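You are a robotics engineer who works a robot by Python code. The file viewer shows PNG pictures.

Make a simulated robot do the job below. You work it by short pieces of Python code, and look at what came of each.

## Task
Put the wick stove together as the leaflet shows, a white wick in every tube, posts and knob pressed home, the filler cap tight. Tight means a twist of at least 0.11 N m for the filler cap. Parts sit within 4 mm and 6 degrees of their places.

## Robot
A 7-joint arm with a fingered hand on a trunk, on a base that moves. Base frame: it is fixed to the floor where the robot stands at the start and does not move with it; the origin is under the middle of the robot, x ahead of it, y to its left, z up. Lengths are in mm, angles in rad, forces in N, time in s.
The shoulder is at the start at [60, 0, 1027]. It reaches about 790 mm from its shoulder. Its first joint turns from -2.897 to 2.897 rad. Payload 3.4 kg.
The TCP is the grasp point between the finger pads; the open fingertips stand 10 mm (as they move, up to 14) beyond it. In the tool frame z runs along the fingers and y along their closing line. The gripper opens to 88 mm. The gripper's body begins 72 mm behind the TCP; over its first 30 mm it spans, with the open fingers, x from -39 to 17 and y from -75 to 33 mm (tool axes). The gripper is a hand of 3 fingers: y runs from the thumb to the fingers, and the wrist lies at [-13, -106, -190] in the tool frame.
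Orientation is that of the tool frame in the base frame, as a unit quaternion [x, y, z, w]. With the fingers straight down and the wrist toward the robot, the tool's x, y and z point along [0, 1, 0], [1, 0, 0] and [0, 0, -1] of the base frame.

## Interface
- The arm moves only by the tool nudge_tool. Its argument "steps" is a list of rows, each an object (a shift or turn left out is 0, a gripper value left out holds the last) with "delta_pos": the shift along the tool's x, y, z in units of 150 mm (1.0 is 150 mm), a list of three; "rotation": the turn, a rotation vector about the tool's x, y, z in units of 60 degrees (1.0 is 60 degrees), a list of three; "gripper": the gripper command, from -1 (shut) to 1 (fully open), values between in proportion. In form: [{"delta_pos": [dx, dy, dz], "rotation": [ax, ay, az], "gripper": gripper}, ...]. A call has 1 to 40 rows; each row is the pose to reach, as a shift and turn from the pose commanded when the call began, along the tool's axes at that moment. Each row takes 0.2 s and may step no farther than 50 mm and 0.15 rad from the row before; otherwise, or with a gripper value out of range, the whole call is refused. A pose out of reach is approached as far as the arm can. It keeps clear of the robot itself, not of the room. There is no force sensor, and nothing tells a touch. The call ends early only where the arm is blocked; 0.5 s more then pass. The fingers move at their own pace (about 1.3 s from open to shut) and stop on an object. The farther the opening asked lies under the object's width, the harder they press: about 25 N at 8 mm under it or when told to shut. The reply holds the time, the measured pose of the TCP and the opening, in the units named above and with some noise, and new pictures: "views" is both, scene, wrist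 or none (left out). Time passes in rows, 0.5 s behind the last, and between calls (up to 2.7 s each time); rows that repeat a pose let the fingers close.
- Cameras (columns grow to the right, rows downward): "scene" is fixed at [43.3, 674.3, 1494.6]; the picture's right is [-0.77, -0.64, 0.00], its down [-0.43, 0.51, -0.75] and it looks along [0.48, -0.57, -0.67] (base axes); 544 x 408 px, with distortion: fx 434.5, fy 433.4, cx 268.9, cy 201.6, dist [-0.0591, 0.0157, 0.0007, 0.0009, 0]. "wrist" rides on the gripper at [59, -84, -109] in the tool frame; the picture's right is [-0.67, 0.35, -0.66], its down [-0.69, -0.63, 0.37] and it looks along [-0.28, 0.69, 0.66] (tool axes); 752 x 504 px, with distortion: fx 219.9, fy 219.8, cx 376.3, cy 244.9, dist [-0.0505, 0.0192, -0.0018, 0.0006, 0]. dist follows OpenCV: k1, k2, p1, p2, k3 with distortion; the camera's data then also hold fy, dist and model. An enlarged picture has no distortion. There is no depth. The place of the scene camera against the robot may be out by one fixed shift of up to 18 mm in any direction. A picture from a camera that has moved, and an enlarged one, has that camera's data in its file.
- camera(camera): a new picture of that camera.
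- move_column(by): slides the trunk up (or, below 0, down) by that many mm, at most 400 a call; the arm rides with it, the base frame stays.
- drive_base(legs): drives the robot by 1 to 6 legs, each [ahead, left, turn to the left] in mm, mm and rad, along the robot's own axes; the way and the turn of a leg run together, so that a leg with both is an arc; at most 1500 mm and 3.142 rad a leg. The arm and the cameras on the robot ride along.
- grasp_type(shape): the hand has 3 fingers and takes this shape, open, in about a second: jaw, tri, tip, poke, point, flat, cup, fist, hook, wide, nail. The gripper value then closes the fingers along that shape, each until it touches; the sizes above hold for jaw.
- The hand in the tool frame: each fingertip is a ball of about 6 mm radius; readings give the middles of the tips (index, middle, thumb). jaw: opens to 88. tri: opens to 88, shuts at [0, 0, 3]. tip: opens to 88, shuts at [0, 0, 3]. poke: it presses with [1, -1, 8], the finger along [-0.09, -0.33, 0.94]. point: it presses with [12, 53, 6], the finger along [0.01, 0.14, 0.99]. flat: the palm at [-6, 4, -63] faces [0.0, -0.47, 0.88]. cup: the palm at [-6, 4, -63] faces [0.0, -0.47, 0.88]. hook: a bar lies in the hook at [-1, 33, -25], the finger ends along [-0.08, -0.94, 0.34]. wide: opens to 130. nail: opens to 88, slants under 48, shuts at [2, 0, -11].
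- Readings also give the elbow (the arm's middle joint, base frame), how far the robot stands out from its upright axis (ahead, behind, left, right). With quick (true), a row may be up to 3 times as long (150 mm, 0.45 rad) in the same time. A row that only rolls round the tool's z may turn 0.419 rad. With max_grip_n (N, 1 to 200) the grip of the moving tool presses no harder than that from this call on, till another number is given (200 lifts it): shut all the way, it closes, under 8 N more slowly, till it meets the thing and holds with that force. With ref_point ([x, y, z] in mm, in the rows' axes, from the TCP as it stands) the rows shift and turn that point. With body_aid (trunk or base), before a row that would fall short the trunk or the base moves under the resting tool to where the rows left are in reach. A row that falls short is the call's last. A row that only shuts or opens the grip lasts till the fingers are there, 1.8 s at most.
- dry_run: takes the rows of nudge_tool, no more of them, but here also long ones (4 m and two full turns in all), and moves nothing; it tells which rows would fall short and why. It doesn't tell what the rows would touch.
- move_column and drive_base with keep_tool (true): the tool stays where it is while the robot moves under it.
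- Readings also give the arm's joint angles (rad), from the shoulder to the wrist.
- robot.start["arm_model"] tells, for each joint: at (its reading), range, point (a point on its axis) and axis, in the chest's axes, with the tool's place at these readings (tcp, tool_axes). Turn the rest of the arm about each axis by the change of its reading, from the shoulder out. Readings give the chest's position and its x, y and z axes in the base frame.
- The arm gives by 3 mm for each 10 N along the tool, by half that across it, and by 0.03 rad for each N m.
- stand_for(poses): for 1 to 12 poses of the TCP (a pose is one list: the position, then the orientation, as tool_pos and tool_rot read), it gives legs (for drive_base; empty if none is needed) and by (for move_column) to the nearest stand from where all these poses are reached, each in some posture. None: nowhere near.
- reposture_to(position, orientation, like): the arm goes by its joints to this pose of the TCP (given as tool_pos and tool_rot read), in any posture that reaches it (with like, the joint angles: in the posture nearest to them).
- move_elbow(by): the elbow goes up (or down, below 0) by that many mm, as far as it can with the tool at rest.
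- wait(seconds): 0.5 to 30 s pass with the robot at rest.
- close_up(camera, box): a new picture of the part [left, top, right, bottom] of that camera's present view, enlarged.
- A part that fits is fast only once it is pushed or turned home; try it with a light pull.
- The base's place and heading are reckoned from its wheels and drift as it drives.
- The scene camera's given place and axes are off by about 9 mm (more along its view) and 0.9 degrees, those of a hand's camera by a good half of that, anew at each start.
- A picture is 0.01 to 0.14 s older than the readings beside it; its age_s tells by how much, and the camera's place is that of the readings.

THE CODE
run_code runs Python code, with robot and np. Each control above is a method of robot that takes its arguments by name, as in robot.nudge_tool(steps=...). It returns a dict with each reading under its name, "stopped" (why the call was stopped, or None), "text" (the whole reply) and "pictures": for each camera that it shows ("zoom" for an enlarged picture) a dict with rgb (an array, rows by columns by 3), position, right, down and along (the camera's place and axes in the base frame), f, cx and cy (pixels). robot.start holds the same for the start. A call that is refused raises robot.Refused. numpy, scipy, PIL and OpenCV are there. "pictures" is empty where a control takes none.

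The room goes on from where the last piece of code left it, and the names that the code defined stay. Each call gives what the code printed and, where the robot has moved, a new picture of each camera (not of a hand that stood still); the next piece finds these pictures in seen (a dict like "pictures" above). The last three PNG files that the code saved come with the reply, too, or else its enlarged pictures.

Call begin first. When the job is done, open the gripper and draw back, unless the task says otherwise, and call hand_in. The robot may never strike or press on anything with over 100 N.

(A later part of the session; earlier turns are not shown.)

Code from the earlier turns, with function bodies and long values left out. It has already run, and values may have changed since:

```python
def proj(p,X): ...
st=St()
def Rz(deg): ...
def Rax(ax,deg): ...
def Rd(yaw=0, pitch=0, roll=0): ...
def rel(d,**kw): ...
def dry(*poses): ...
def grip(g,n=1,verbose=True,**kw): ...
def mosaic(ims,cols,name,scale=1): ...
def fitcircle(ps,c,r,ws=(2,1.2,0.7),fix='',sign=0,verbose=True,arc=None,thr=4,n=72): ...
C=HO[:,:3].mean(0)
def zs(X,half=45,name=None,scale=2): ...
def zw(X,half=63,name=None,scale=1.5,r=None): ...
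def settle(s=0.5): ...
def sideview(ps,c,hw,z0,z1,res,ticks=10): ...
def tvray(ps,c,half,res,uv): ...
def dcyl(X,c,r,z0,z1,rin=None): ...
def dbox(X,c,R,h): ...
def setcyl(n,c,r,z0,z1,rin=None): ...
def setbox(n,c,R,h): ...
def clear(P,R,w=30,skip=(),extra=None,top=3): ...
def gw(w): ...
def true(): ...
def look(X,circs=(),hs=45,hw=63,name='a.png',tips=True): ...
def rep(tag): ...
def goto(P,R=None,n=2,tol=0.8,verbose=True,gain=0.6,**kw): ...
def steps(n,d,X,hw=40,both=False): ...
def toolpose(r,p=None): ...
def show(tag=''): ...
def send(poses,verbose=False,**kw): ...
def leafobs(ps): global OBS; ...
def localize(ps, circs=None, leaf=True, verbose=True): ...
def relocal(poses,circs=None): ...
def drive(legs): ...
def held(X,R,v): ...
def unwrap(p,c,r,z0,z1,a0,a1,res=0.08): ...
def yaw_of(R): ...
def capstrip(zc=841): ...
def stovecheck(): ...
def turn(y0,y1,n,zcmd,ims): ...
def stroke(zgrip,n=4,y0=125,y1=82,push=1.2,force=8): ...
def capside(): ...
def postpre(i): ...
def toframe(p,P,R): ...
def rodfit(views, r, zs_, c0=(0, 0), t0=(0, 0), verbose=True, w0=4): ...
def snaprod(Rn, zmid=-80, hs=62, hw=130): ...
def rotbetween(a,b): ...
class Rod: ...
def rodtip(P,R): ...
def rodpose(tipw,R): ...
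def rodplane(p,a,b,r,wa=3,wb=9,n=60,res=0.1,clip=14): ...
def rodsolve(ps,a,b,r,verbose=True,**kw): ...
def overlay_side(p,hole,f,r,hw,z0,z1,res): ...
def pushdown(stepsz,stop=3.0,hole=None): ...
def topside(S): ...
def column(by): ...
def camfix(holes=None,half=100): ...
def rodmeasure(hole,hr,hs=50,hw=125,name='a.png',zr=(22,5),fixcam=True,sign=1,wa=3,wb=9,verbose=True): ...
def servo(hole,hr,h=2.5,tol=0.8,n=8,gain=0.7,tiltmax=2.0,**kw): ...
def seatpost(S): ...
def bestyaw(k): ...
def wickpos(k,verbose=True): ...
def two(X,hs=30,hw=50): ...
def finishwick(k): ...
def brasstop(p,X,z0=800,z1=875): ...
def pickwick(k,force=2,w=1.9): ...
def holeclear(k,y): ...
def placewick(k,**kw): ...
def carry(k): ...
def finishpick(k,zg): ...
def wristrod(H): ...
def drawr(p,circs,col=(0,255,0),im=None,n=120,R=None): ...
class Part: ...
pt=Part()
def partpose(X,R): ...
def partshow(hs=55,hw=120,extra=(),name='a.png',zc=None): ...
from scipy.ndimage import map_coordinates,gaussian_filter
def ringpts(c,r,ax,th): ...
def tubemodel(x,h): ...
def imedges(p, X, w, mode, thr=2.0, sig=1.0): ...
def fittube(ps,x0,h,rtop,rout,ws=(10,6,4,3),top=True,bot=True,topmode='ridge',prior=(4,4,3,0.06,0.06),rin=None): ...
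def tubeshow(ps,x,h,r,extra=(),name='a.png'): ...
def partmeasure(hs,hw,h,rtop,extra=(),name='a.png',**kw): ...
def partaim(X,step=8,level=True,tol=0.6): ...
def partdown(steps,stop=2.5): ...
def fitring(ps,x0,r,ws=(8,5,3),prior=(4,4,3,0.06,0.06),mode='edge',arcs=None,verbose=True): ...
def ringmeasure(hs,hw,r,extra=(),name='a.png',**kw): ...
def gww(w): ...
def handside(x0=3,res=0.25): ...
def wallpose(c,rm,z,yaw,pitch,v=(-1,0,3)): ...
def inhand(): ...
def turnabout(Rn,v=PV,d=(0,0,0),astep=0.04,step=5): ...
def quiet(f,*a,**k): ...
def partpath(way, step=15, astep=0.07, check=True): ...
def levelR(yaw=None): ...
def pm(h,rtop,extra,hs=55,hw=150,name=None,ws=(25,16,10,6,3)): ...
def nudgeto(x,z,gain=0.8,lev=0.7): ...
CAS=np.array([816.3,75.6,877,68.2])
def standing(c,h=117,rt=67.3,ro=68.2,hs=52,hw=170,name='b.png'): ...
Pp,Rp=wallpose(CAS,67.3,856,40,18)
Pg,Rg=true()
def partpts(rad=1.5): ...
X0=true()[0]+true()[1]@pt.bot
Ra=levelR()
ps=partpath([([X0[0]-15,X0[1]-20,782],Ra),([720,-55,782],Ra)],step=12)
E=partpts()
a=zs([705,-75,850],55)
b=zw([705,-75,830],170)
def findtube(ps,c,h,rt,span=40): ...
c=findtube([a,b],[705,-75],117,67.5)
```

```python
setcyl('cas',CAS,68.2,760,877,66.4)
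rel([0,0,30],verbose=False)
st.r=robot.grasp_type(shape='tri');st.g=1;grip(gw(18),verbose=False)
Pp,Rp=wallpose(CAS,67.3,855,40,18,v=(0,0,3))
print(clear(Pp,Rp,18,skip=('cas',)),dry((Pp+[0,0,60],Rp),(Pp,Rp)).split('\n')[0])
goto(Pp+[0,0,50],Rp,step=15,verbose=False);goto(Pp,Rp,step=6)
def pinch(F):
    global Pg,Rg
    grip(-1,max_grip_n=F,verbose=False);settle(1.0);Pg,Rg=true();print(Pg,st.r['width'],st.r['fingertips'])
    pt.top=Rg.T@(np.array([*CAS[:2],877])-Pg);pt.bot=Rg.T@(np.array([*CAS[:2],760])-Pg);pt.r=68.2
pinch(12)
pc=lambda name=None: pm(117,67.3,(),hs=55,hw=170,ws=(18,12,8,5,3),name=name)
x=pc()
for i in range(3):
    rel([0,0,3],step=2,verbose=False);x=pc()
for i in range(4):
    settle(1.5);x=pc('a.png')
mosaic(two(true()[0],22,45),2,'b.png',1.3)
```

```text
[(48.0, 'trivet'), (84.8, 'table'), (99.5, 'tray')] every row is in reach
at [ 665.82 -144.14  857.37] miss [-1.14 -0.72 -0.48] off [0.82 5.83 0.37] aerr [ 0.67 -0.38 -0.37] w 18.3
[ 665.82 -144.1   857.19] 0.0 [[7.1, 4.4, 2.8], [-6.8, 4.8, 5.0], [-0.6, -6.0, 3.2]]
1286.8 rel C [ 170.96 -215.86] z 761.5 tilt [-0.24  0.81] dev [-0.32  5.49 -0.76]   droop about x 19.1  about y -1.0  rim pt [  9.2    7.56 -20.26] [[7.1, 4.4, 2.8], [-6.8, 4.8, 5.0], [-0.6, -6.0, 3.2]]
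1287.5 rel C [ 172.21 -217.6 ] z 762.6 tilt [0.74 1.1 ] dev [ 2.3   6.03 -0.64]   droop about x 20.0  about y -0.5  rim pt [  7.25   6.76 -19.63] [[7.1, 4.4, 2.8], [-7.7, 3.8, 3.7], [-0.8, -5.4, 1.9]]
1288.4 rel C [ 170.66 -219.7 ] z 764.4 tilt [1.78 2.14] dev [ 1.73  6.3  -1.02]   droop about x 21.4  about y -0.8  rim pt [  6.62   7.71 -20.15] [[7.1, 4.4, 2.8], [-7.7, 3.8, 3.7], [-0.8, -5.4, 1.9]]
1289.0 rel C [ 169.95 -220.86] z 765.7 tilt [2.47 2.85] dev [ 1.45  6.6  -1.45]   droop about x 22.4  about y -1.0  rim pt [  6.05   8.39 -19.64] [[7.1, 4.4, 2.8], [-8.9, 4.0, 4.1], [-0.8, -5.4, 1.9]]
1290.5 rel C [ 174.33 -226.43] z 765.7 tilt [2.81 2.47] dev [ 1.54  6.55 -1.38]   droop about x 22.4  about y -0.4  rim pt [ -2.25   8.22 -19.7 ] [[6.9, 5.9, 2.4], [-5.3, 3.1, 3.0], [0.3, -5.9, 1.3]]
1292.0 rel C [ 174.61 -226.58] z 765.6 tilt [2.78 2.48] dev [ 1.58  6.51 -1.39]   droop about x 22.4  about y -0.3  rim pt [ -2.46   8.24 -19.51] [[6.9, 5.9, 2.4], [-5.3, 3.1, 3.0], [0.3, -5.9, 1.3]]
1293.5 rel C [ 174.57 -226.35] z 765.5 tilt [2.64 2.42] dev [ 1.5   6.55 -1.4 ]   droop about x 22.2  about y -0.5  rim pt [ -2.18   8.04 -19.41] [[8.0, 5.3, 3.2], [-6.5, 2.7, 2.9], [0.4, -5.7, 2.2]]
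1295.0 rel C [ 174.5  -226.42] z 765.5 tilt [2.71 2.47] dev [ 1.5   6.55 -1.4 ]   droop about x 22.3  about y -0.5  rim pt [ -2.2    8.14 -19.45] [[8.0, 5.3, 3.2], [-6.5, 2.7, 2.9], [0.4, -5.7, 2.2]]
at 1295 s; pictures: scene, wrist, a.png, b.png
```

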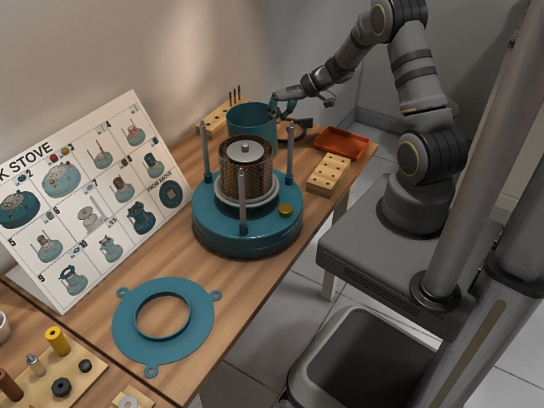

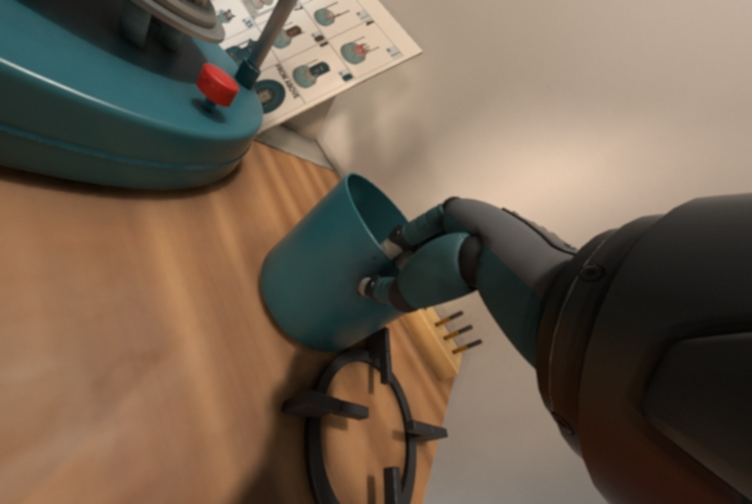

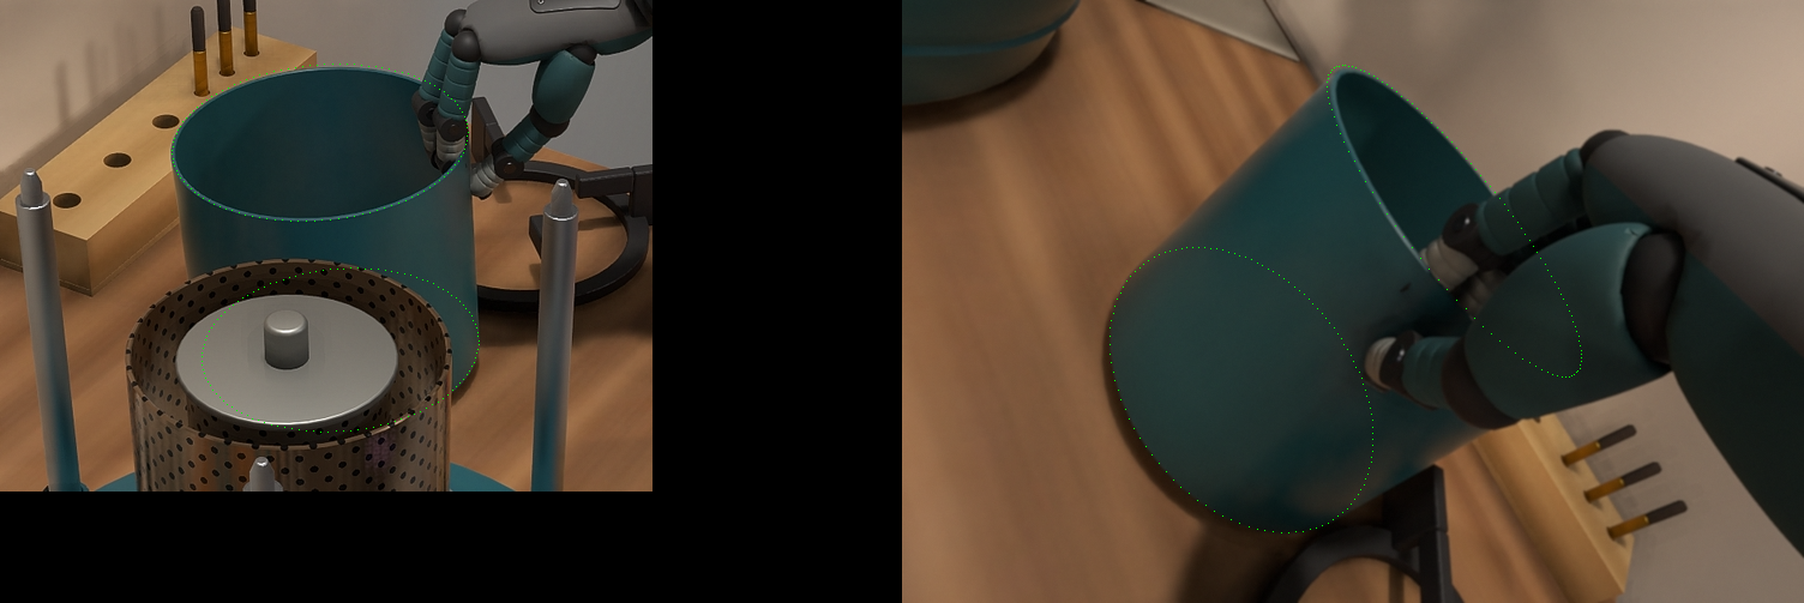

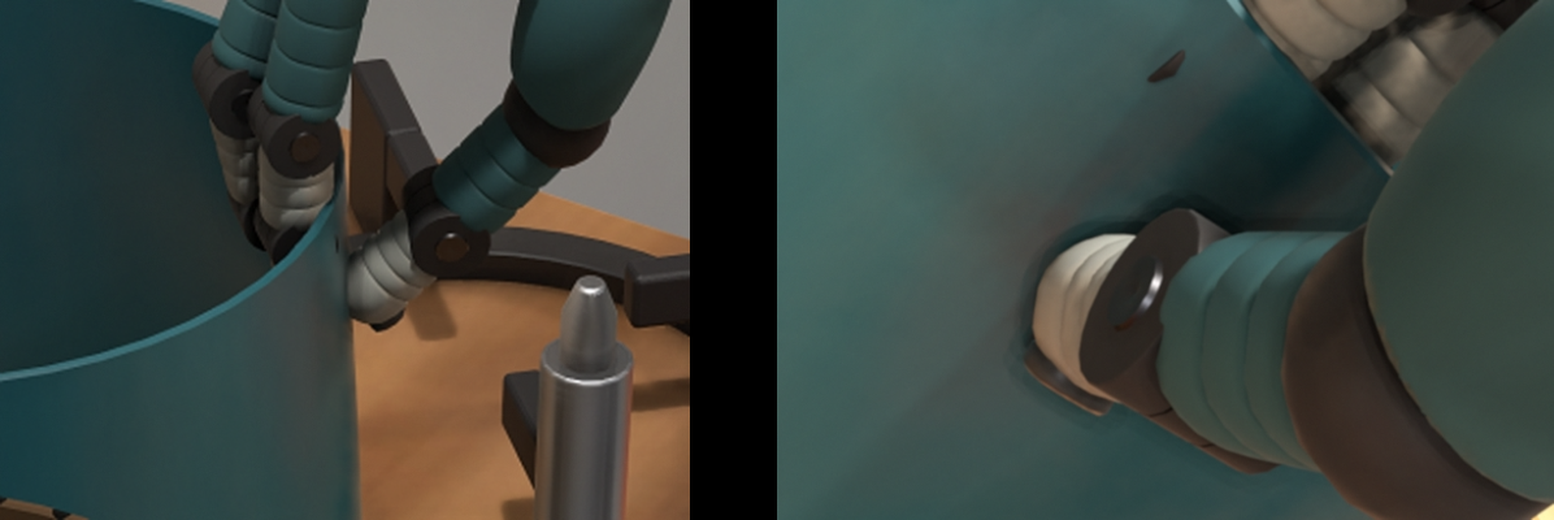

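```python
PV=np.array([0,0,3.])
turnabout(Rd(40,24),v=PV)
for i in range(8):
    x=pc('a.png');settle(1.5)
```

```text
1296.1 rel C [ 178.6 -221.2] z 770.8 tilt [-0.29 -0.  ] dev [ 1.66  6.74 -0.56]   droop about x 24.5  about y -0.4  rim pt [ -0.89   8.86 -19.34] [[8.0, 5.3, 3.2], [-6.5, 2.7, 2.9], [0.4, -5.7, 2.2]]
1297.6 rel C [ 179.1  -222.99] z 770.3 tilt [ 0.67 -0.75] dev [ 1.71  6.31 -0.22]   droop about x 24.9  about y 0.8  rim pt [ -5.1    8.71 -18.77] [[6.9, 5.1, 4.0], [-6.5, 2.7, 2.9], [0.4, -5.7, 2.2]]
1299.1 rel C [ 179.31 -223.3 ] z 770.3 tilt [ 0.54 -0.5 ] dev [ 1.71  6.31 -0.22]   droop about x 25.0  about y 0.5  rim pt [ -4.77   8.81 -18.84] [[6.9, 5.1, 4.0], [-6.5, 2.7, 2.9], [0.4, -5.7, 2.2]]
1300.6 rel C [ 179.31 -223.3 ] z 770.3 tilt [ 0.55 -0.47] dev [ 1.71  6.31 -0.22]   droop about x 25.0  about y 0.5  rim pt [ -4.72   8.87 -18.83] [[6.9, 5.1, 4.0], [-6.5, 2.7, 2.9], [0.4, -5.7, 2.2]]
1302.1 rel C [ 179.61 -223.89] z 770.2 tilt [0.27 0.07] dev [ 1.71  6.31 -0.22]   droop about x 25.2  about y -0.1  rim pt [ -3.83   9.04 -18.89] [[6.9, 5.1, 4.0], [-6.5, 2.7, 2.9], [-0.5, -5.8, 1.9]]
1303.6 rel C [ 179.36 -223.9 ] z 770.3 tilt [0.34 0.15] dev [ 1.71  6.31 -0.22]   droop about x 25.3  about y -0.2  rim pt [ -3.63   9.1  -19.  ] [[6.9, 5.1, 4.0], [-6.5, 2.7, 2.9], [-0.5, -5.8, 1.9]]
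1305.1 rel C [ 179.3  -223.79] z 770.3 tilt [0.31 0.12] dev [ 1.71  6.31 -0.22]   droop about x 25.2  about y -0.2  rim pt [ -3.52   9.03 -18.99] [[6.9, 5.1, 4.0], [-6.5, 2.7, 2.9], [-0.5, -5.8, 1.9]]
1306.6 rel C [ 179.36 -223.85] z 770.3 tilt [0.31 0.14] dev [ 1.71  6.31 -0.22]   droop about x 25.2  about y -0.2  rim pt [ -3.56   9.06 -18.99] [[6.9, 5.1, 4.0], [-6.5, 2.7, 2.9], [-0.5, -5.8, 1.9]]
at 1308 s; pictures: scene, wrist, a.png
```

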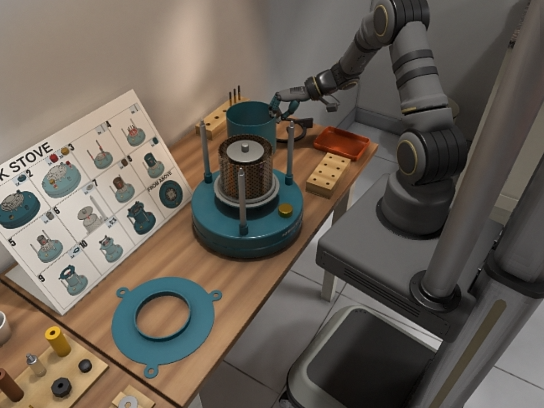

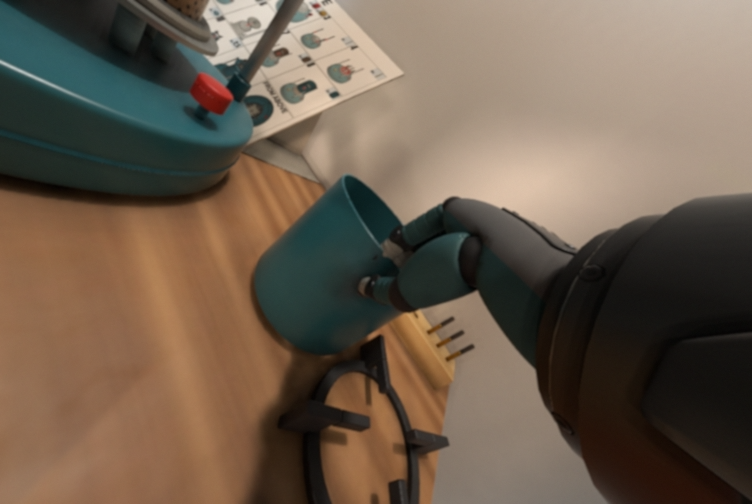

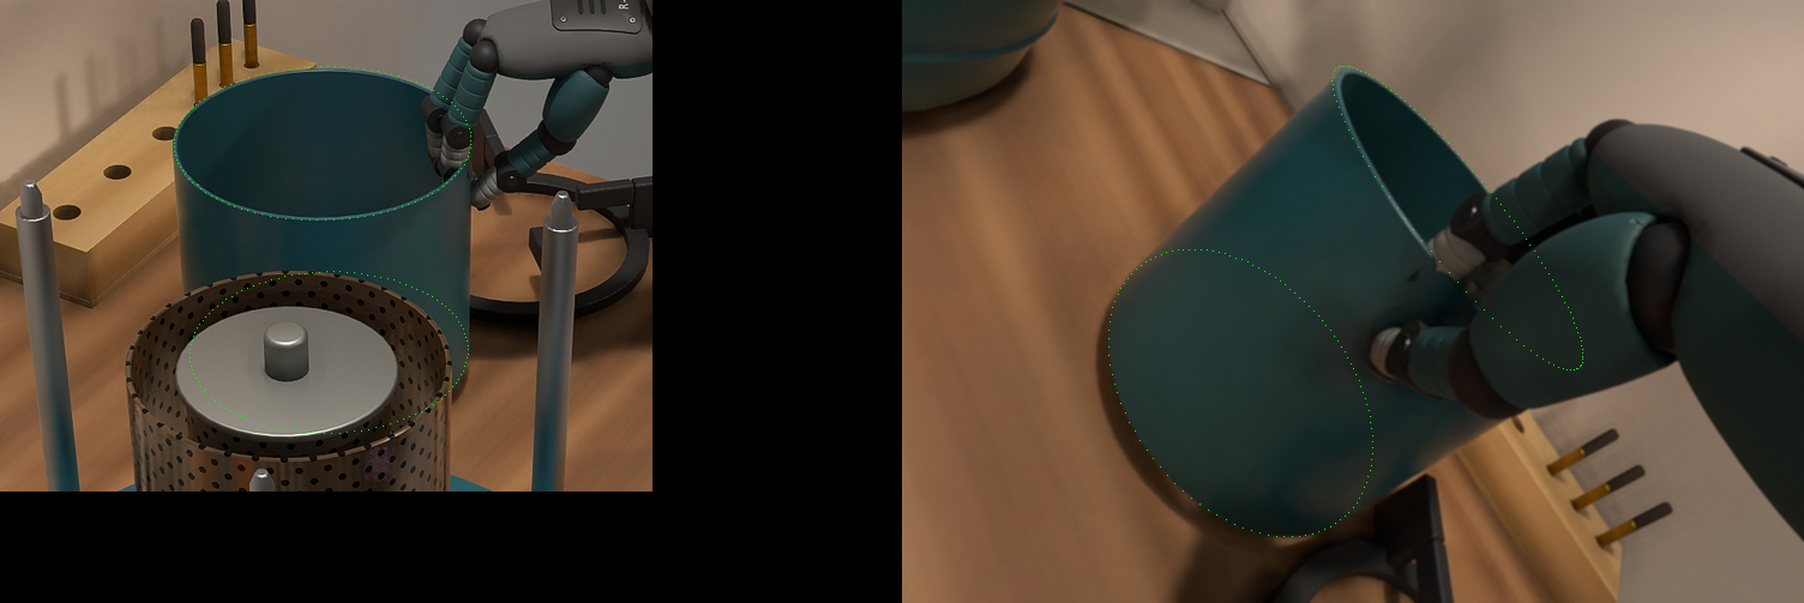

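```python
E=partpts()
for X,y in (([700,-70,771],40),([675,-75,771],65),([690,-60,771],25),([665,-80,771],62),([672,-72,771],45)):
    ps=partpath([(X,levelR(y))],step=9,astep=0.045)
    c=min(clear(p+st.off,r_,4,skip=('cas','table'),extra=E,top=1)[0] for p,r_ in ps);assert c[0]>8,c
    send(ps);print(c,end=' ');x=pc('a.png')
    if st.r['fingertips'][2][1]>2: raise RuntimeError('lost')
```

```text
Traceback (most recent call last):
  File "code161", line 4, in <module>
    c=min(clear(p+st.off,r_,4,skip=('cas','table'),extra=E,top=1)[0] for p,r_ in ps);assert c[0]>8,c
                                                                                            ^^^^^^
AssertionError: (-11.4, 'trivet')
at 1308 s; pictures: scene, wrist
```

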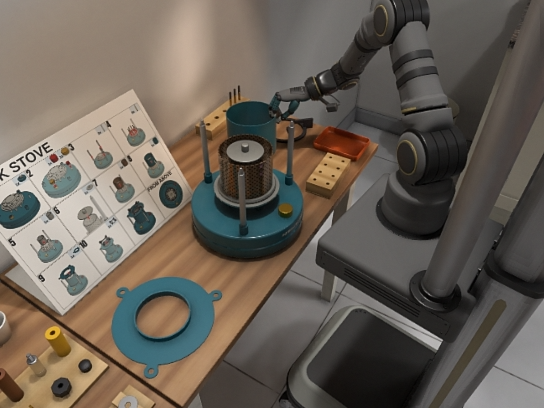

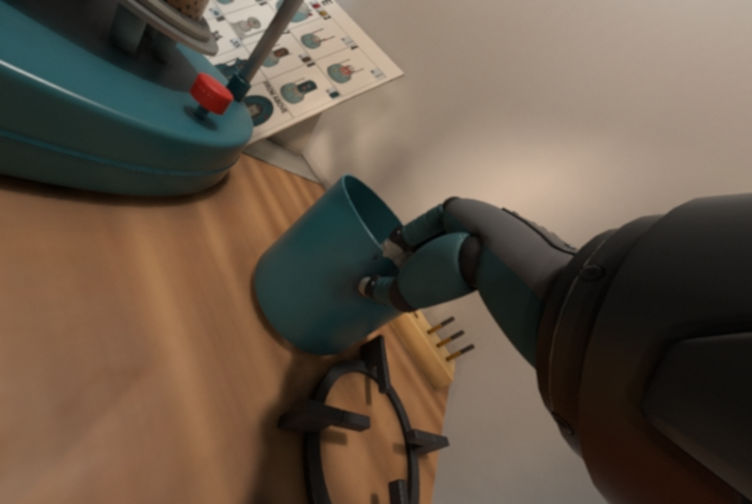

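```python
for j,(X,y) in enumerate((([705,-65,771],40),([680,-70,771],65),([700,-55,771],25),([675,-70,771],62),([680,-65,771],45))):
    ps=partpath([(X,levelR(y))],step=9,astep=0.045)
    c=min(clear(p+st.off,r_,4,skip=('cas','table')+(('trivet',) if j==0 else ()),extra=E,top=1)[0] for p,r_ in ps);assert c[0]>8,c
    send(ps);print(c,end=' ');x=pc('a.png')
    if st.r['fingertips'][2][1]>2: raise RuntimeError('lost')
```

```text
(47.8, 'tank') 1309.6 rel C [ 161.44 -179.83] z 769.2 tilt [ 0.97 -0.63] dev [ 1.66  6.86 -1.02]   droop about x 25.2  about y 1.0  rim pt [ -1.35   8.76 -17.92] [[8.9, 4.9, 2.4], [-7.2, 4.4, 3.0], [0.9, -6.5, 1.1]]
(16.6, 'trivet') 1312.2 rel C [ 134.13 -189.59] z 767.5 tilt [0.07 2.25] dev [ 1.69  6.67 -1.1 ]   droop about x 27.6  about y -0.1  rim pt [  5.27   9.75 -17.14] [[7.0, 5.4, 2.5], [-7.2, 3.6, 4.3], [0.4, -6.0, 1.9]]
(16.8, 'trivet') 1316.2 rel C [ 160.42 -180.61] z 770.1 tilt [-0.23  1.81] dev [ 0.66  6.61 -0.14]   droop about x 27.9  about y -2.3  rim pt [  3.25   8.77 -16.61] [[7.0, 5.4, 2.5], [-7.0, 2.8, 4.4], [0.1, -7.3, 2.1]]
(21.9, 'trivet') 1319.6 rel C [ 138.67 -190.56] z 769.8 tilt [-0.05 -0.26] dev [ 0.94  6.54 -1.43]   droop about x 27.8  about y -2.0  rim pt [ -3.18   8.81 -16.28] [[7.7, 4.8, 3.5], [-6.5, 1.4, 3.5], [0.5, -7.2, 1.5]]
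(23.0, 'trivet') 1321.5 rel C [ 140.19 -184.65] z 771.5 tilt [-0.45  0.67] dev [ 2.01  6.5  -0.82]   droop about x 28.0  about y -2.7  rim pt [ -2.25   9.   -17.21] [[7.7, 4.8, 3.5], [-6.5, 1.4, 3.5], [2.1, -7.1, 1.8]]
at 1322 s; pictures: scene, wrist, a.png
```

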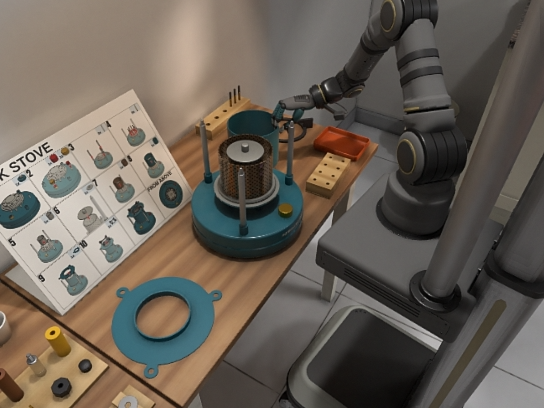

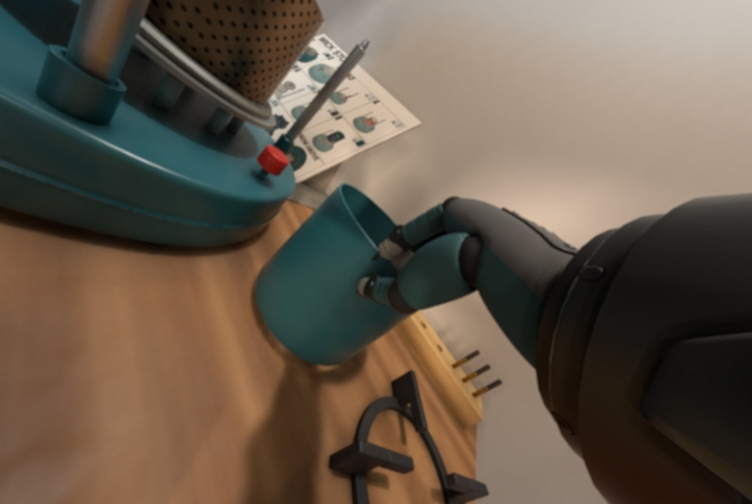

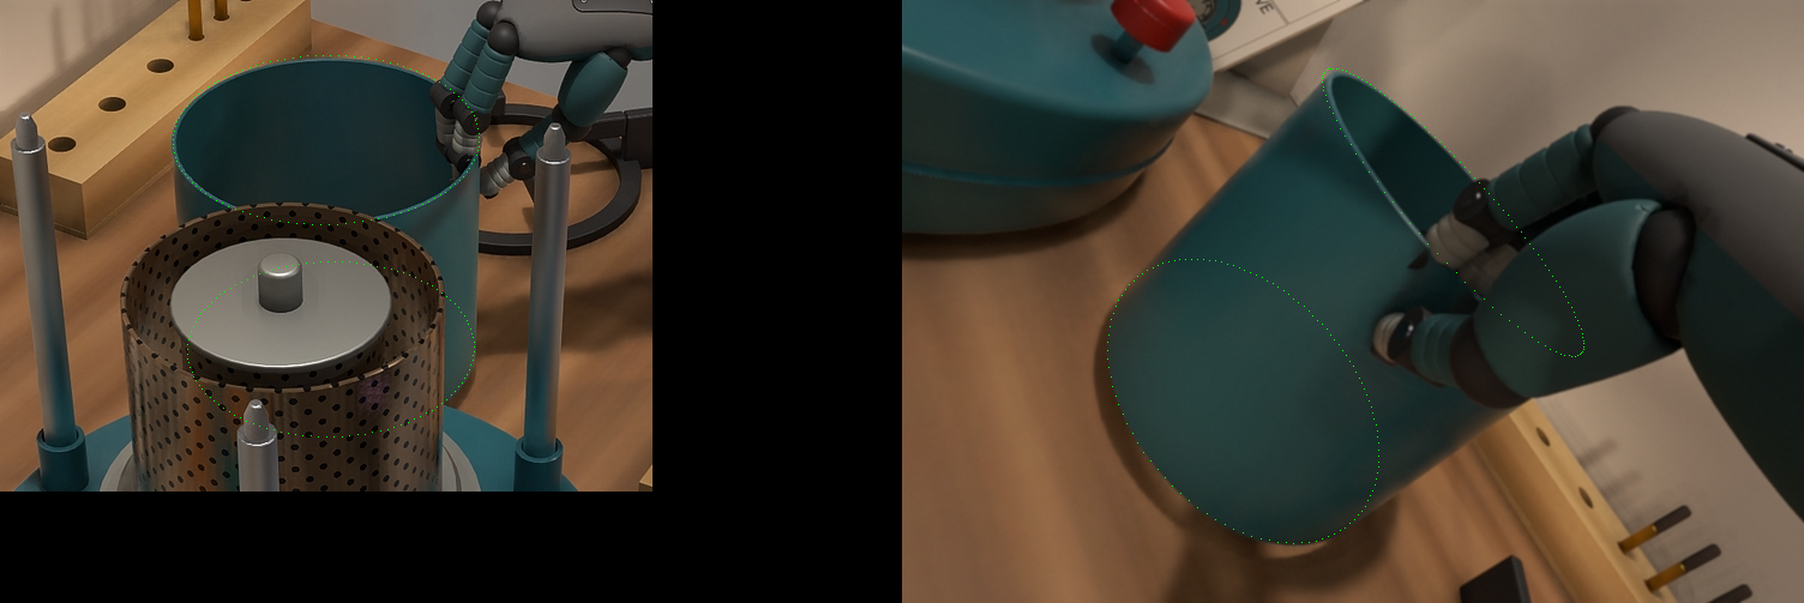

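```python
def gradmap(p,sig=1.5):
    if '_gm' not in p:
        I=gaussian_filter(p['rgb'].astype(float),(sig,sig,0));p['_gm']=np.gradient(I,axis=(0,1))
    return p['_gm']
def curvescore(p,X,cap=4):
    gy,gx=gradmap(p);uv=proj(p,X);t=np.gradient(uv,axis=0);t/=np.linalg.norm(t,axis=1)[:,None]+1e-9
    i=np.clip(np.round(uv[:,1]).astype(int),0,gy.shape[0]-1);j=np.clip(np.round(uv[:,0]).astype(int),0,gy.shape[1]-1)
    ok=(uv[:,0]>0)&(uv[:,1]>0)&(uv[:,0]<gy.shape[1])&(uv[:,1]<gy.shape[0])
    g=np.linalg.norm(gx[i,j]*t[:,1:2]-gy[i,j]*t[:,0:1],axis=1)
    return (np.minimum(g,cap)*ok).mean()
def tubescore(ps,bo,tp,r):
    ax=tp-bo;s=0;th=np.linspace(0,2*np.pi,60)
    for p in ps:
        d=p['position']-bo;az=np.arctan2(d[1],d[0]);lim=np.arccos(min(r/np.hypot(*d[:2]),1))*0.95
        s+=curvescore(p,ringpts(tp,r,ax,th))+0.6*curvescore(p,ringpts(bo,r,ax,az+np.linspace(-lim,lim,30)))
    return s
def pm2(h,rtop,extra=(),hs=62,hw=170,name=None):
    P,R=true();t=P+R@pt.top;bo=P+R@pt.bot;X=(t+bo)/2
    a=zs(X,hs);b=zw(X,hw);piv=P+R@PV;best=[]
    for yw in np.arange(-13,13.1,1.0):
        for dr in np.arange(-3,4.6,1.5):
            for rl in (-1.5,0,1.5):
                Q=Rz(yw)@Rax(R[:,0],dr)@Rax(np.cross([0,0,1],R[:,0]),rl)
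                b2=piv+Q@(bo-piv);t2=piv+Q@(t-piv);best.append((tubescore([a,b],b2,t2,pt.r)-0.002*(yw**2/4+dr**2+rl**2),yw,dr,rl,b2,t2))
    s,yw,dr,rl,bo,t=max(best,key=lambda q:q[0]);ax=t-bo
    x=quiet(fittube,[a,b],np.array([*bo,ax[0]/ax[2],ax[1]/ax[2]]),h,rtop,pt.r,ws=(9,6,4,3))
    bo,tp,ax=tubemodel(x,h);pt.top=R.T@(tp-P);pt.bot=R.T@(bo-P);pm2.s=tubescore([a,b],bo,tp,pt.r)
    pm2.ims=tubeshow([a,b],x,h,pt.r,extra,name)
    print(st.r['t'],'s %.1f/%.1f'%(s,pm2.s),(yw,dr,rl),'rel C',x[:2]-C[:2],'z %.1f'%x[2],'tilt',np.degrees(x[3:]),'dz %.1f'%(P-st.P)[2],end='');inhand();return x
import time;t0=time.time();x=pm2(117,67.3,name='a.png');print(time.time()-t0)
Ra=levelR();Rb=levelR(105);X0=true()[0]+true()[1]@pt.bot
ps=partpath([([X0[0],X0[1],1015],Ra),([C[0],C[1],1015],Rb),([C[0],C[1],878],Rb)],step=13,astep=0.06)
E=partpts();print(len(ps),sorted(clear(p+st.off,r_,4,skip=('cas','table','osl','burner','burner2','burner3'),extra=E,top=1)[0] for p,r_ in ps)[:3])
print(clear(ps[-1][0]+st.off,Rb,4,top=5))
```

```text
1321.5 s 9.9/9.6 (np.float64(-2.0), np.float64(0.0), -1.5) rel C [ 140.2  -184.69] z 771.3 tilt [-0.15 -0.25] dz -0.8   droop about x 27.6  about y -1.7  rim pt [ -4.62   7.88 -17.08] [[7.7, 4.8, 3.5], [-6.5, 1.4, 3.5], [2.1, -7.1, 1.8]]
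5.341147184371948
48 [(15.8, 'W2'), (15.8, 'W2'), (16.1, 'W0')]
[(3.9, 'osl'), (15.8, 'disc'), (20.1, 'isl'), (36.9, 'disck'), (46.5, 'P2')]
at 1322 s; pictures: scene, wrist, a.png
```

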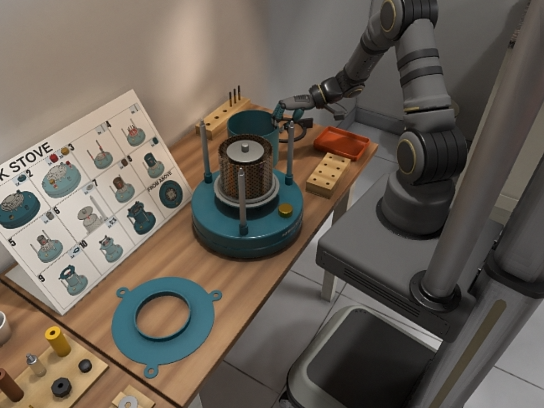

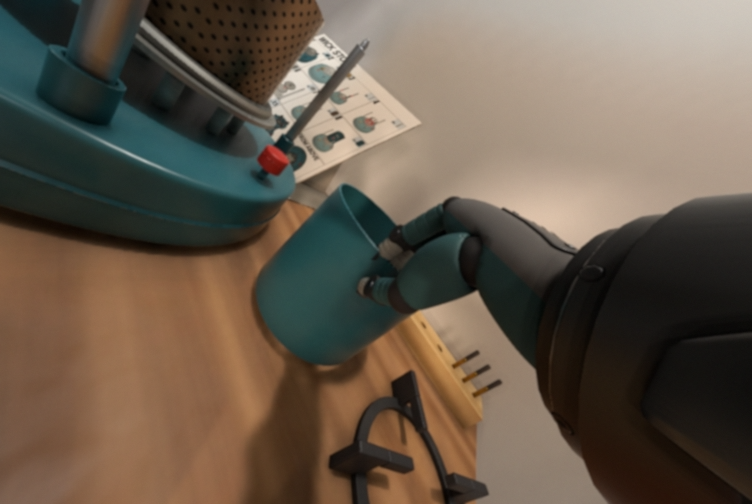

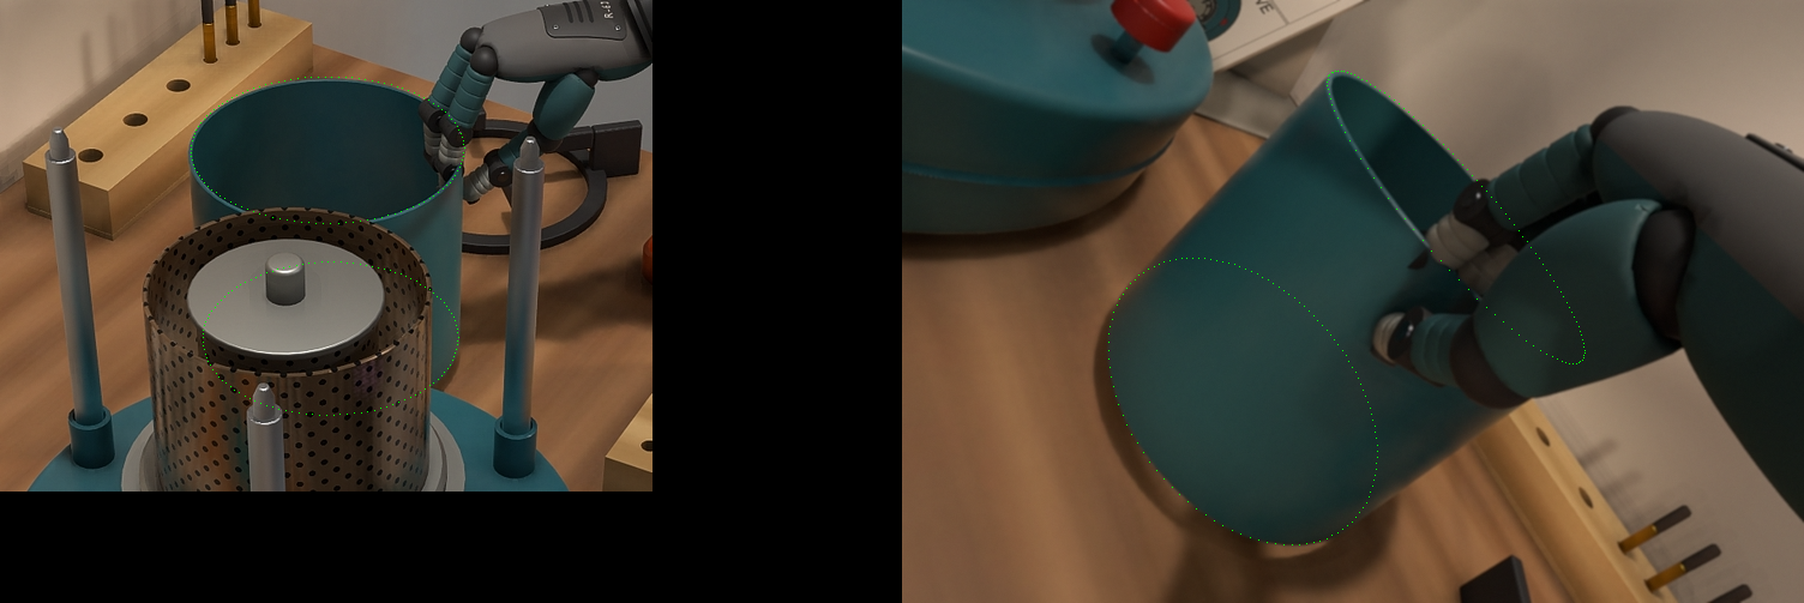

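```python
STEP2=[[C[0],C[1],877.5,64],[C[0],C[1],869.5,66]]
ps=partpath([([X0[0],X0[1],1015],Ra),([C[0],C[1],1015],Rb),([C[0],C[1],978],Rb)],step=13,astep=0.06)
send(ps)
assert st.r['fingertips'][2][1]<2,'lost'
for i in range(4):
    x=pm2(117,67.3,STEP2,name='b.png')
    if np.hypot(*(x[:2]-C[:2]))<3 and np.degrees(np.hypot(*x[3:]))<2.5: break
    nudgeto(x,976,gain=0.9,lev=0.9)
else: raise RuntimeError('no')
d=C[:2]-x[:2];rel([d[0]*0.8,d[1]*0.8,953-x[2]],step=8,verbose=False)
x=pm2(117,67.3,STEP2,name='a.png')
if abs(x[2]-953)<4 and np.hypot(*(x[:2]-C[:2]))<7:
    nudgeto(x,940,gain=0.8,lev=0.8);rel([0,0,-52],step=10,verbose=False)
    x=pm2(117,67.3,STEP2,name='a.png')
```

```text
1330.1 s 9.8/11.1 (np.float64(2.0), np.float64(3.0), 1.5) rel C [ 0.7  -0.36] z 977.8 tilt [-2.64  1.  ] dz 2.2   droop about x 29.0  about y -3.7  rim pt [  0.47   9.16 -14.87] [[7.7, 4.8, 3.5], [-7.4, 3.5, 3.0], [0.2, -7.0, 2.1]]
1331.1 s 10.9/11.0 (np.float64(-1.0), np.float64(0.0), 0) rel C [ 1.27 -1.  ] z 975.2 tilt [-0.57  0.35] dz 1.3   droop about x 29.2  about y -3.9  rim pt [  0.66  10.09 -14.89] [[7.7, 4.8, 3.5], [-7.4, 3.5, 3.0], [0.2, -7.0, 2.1]]
1332.2 s 10.9/11.0 (np.float64(1.0), np.float64(0.0), 0) rel C [-0.28  0.46] z 953.2 tilt [-0.59  0.3 ] dz 1.3   droop about x 29.4  about y -4.0  rim pt [  0.96   9.74 -15.25] [[7.7, 4.8, 3.5], [-7.4, 3.5, 3.0], [0.2, -7.0, 2.1]]
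1335.0 s 10.8/10.8 (np.float64(-1.0), np.float64(0.0), 0) rel C [1.75 1.88] z 888.4 tilt [-0.02 -0.34] dz 1.7   droop about x 28.9  about y -4.0  rim pt [  0.16   9.12 -15.12] [[7.7, 4.8, 3.5], [-7.4, 3.5, 3.0], [0.2, -7.0, 2.1]]
at 1335 s; pictures: scene, wrist, b.png, a.png
```

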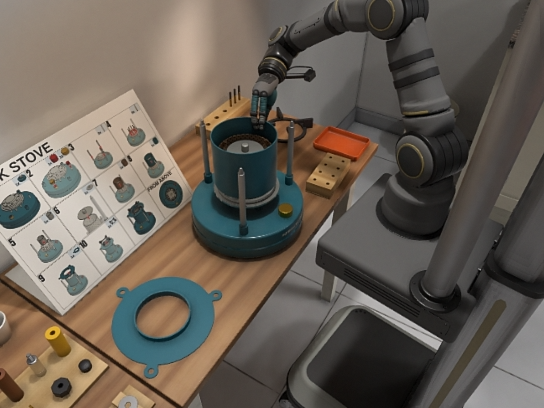

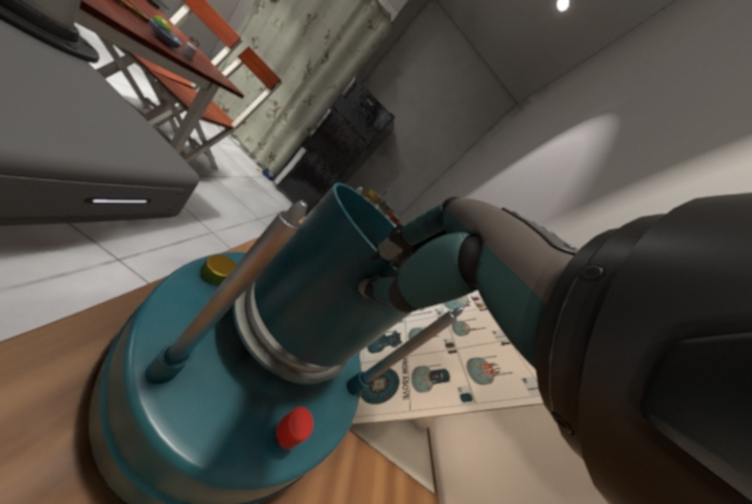

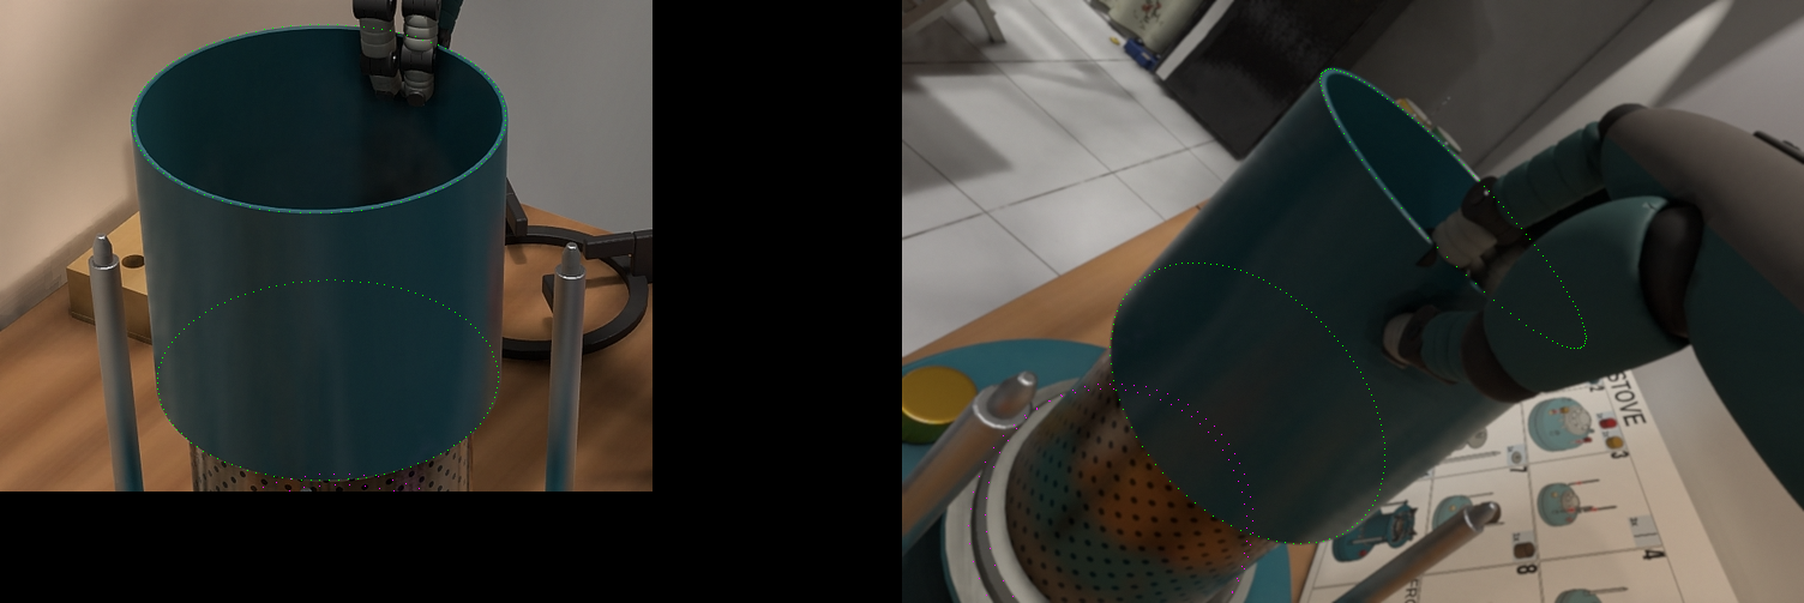

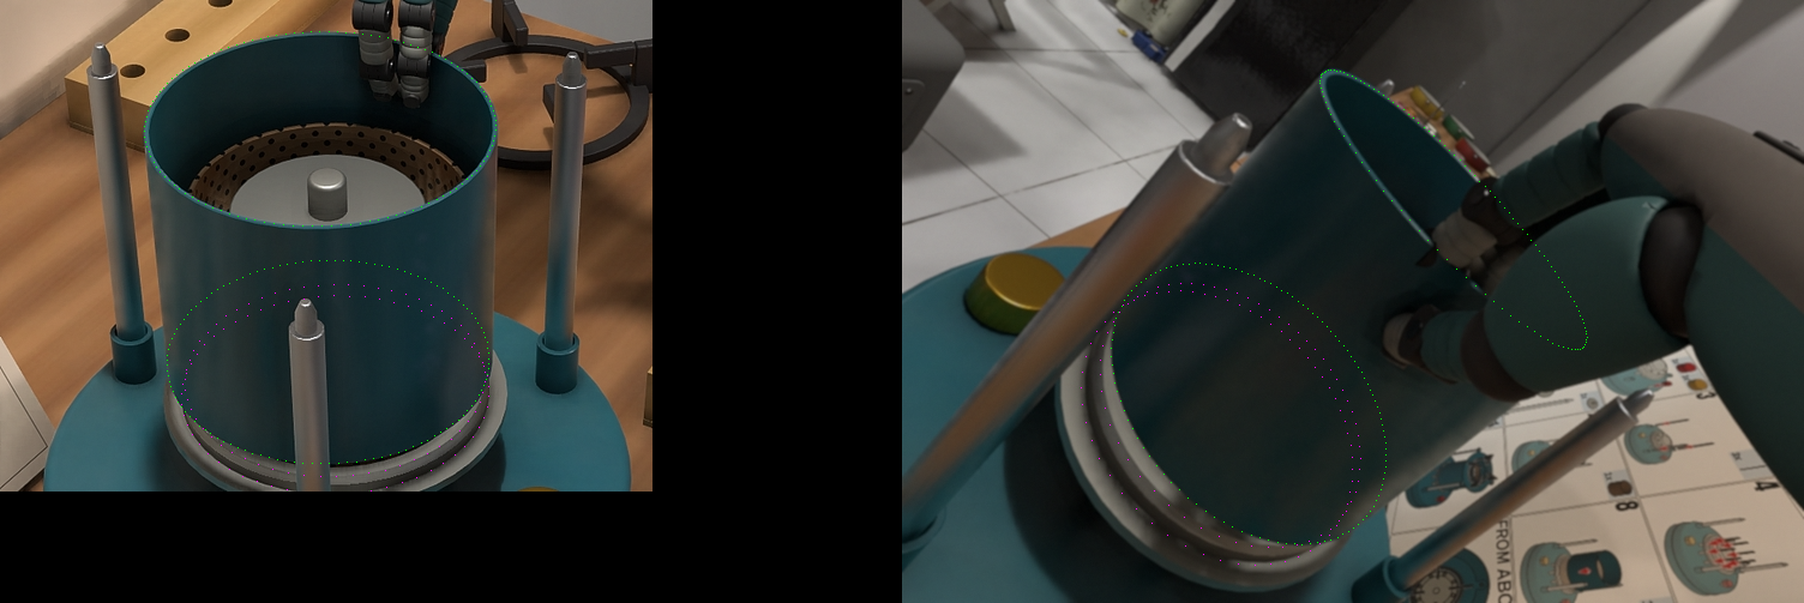

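```python
for i in range(6):
    nudgeto(x,881.5,gain=0.8,lev=0.5);x=pm2(117,67.3,STEP2)
    if np.hypot(*(x[:2]-C[:2]))<1.2 and np.degrees(np.hypot(*x[3:]))<1.5: break
else: raise RuntimeError('no')
d=(C[:2]-x[:2])*0.6;rel([d[0],d[1],875.5-x[2]],step=3,verbose=False)
x=pm2(117,67.3,STEP2,name='a.png');print(clear(*true(),4,skip=('cas',),top=3))
mosaic(two(true()[0],22,45),2,'b.png',1.3)
```

```text
1335.9 s 10.8/10.8 (np.float64(0.0), np.float64(0.0), 0) rel C [0.26 1.25] z 881.2 tilt [ 0.08 -0.31] dz 1.7   droop about x 28.9  about y -3.8  rim pt [ -0.01   9.21 -14.5 ] [[7.7, 4.8, 3.5], [-7.4, 3.5, 3.0], [0.2, -7.0, 2.1]]
1336.4 s 10.8/10.9 (np.float64(0.0), np.float64(0.0), 0) rel C [0.28 0.07] z 882.2 tilt [ 0.14 -0.27] dz 2.5   droop about x 28.7  about y -3.7  rim pt [ -0.64   8.62 -14.68] [[7.7, 4.8, 3.5], [-7.4, 3.5, 3.0], [0.2, -7.0, 2.1]]
1337.4 s 10.9/10.8 (np.float64(0.0), np.float64(0.0), 0) rel C [-0.48 -0.38] z 874.6 tilt [ 0.44 -0.23] dz 1.2   droop about x 28.6  about y -3.5  rim pt [ -0.64   8.94 -14.93] [[7.7, 4.8, 3.5], [-7.4, 3.5, 3.0], [0.8, -6.5, 1.1]]
[(1.3, 'osl'), (17.3, 'disc'), (21.4, 'isl')]
at 1337 s; pictures: scene, wrist, a.png, b.png
```

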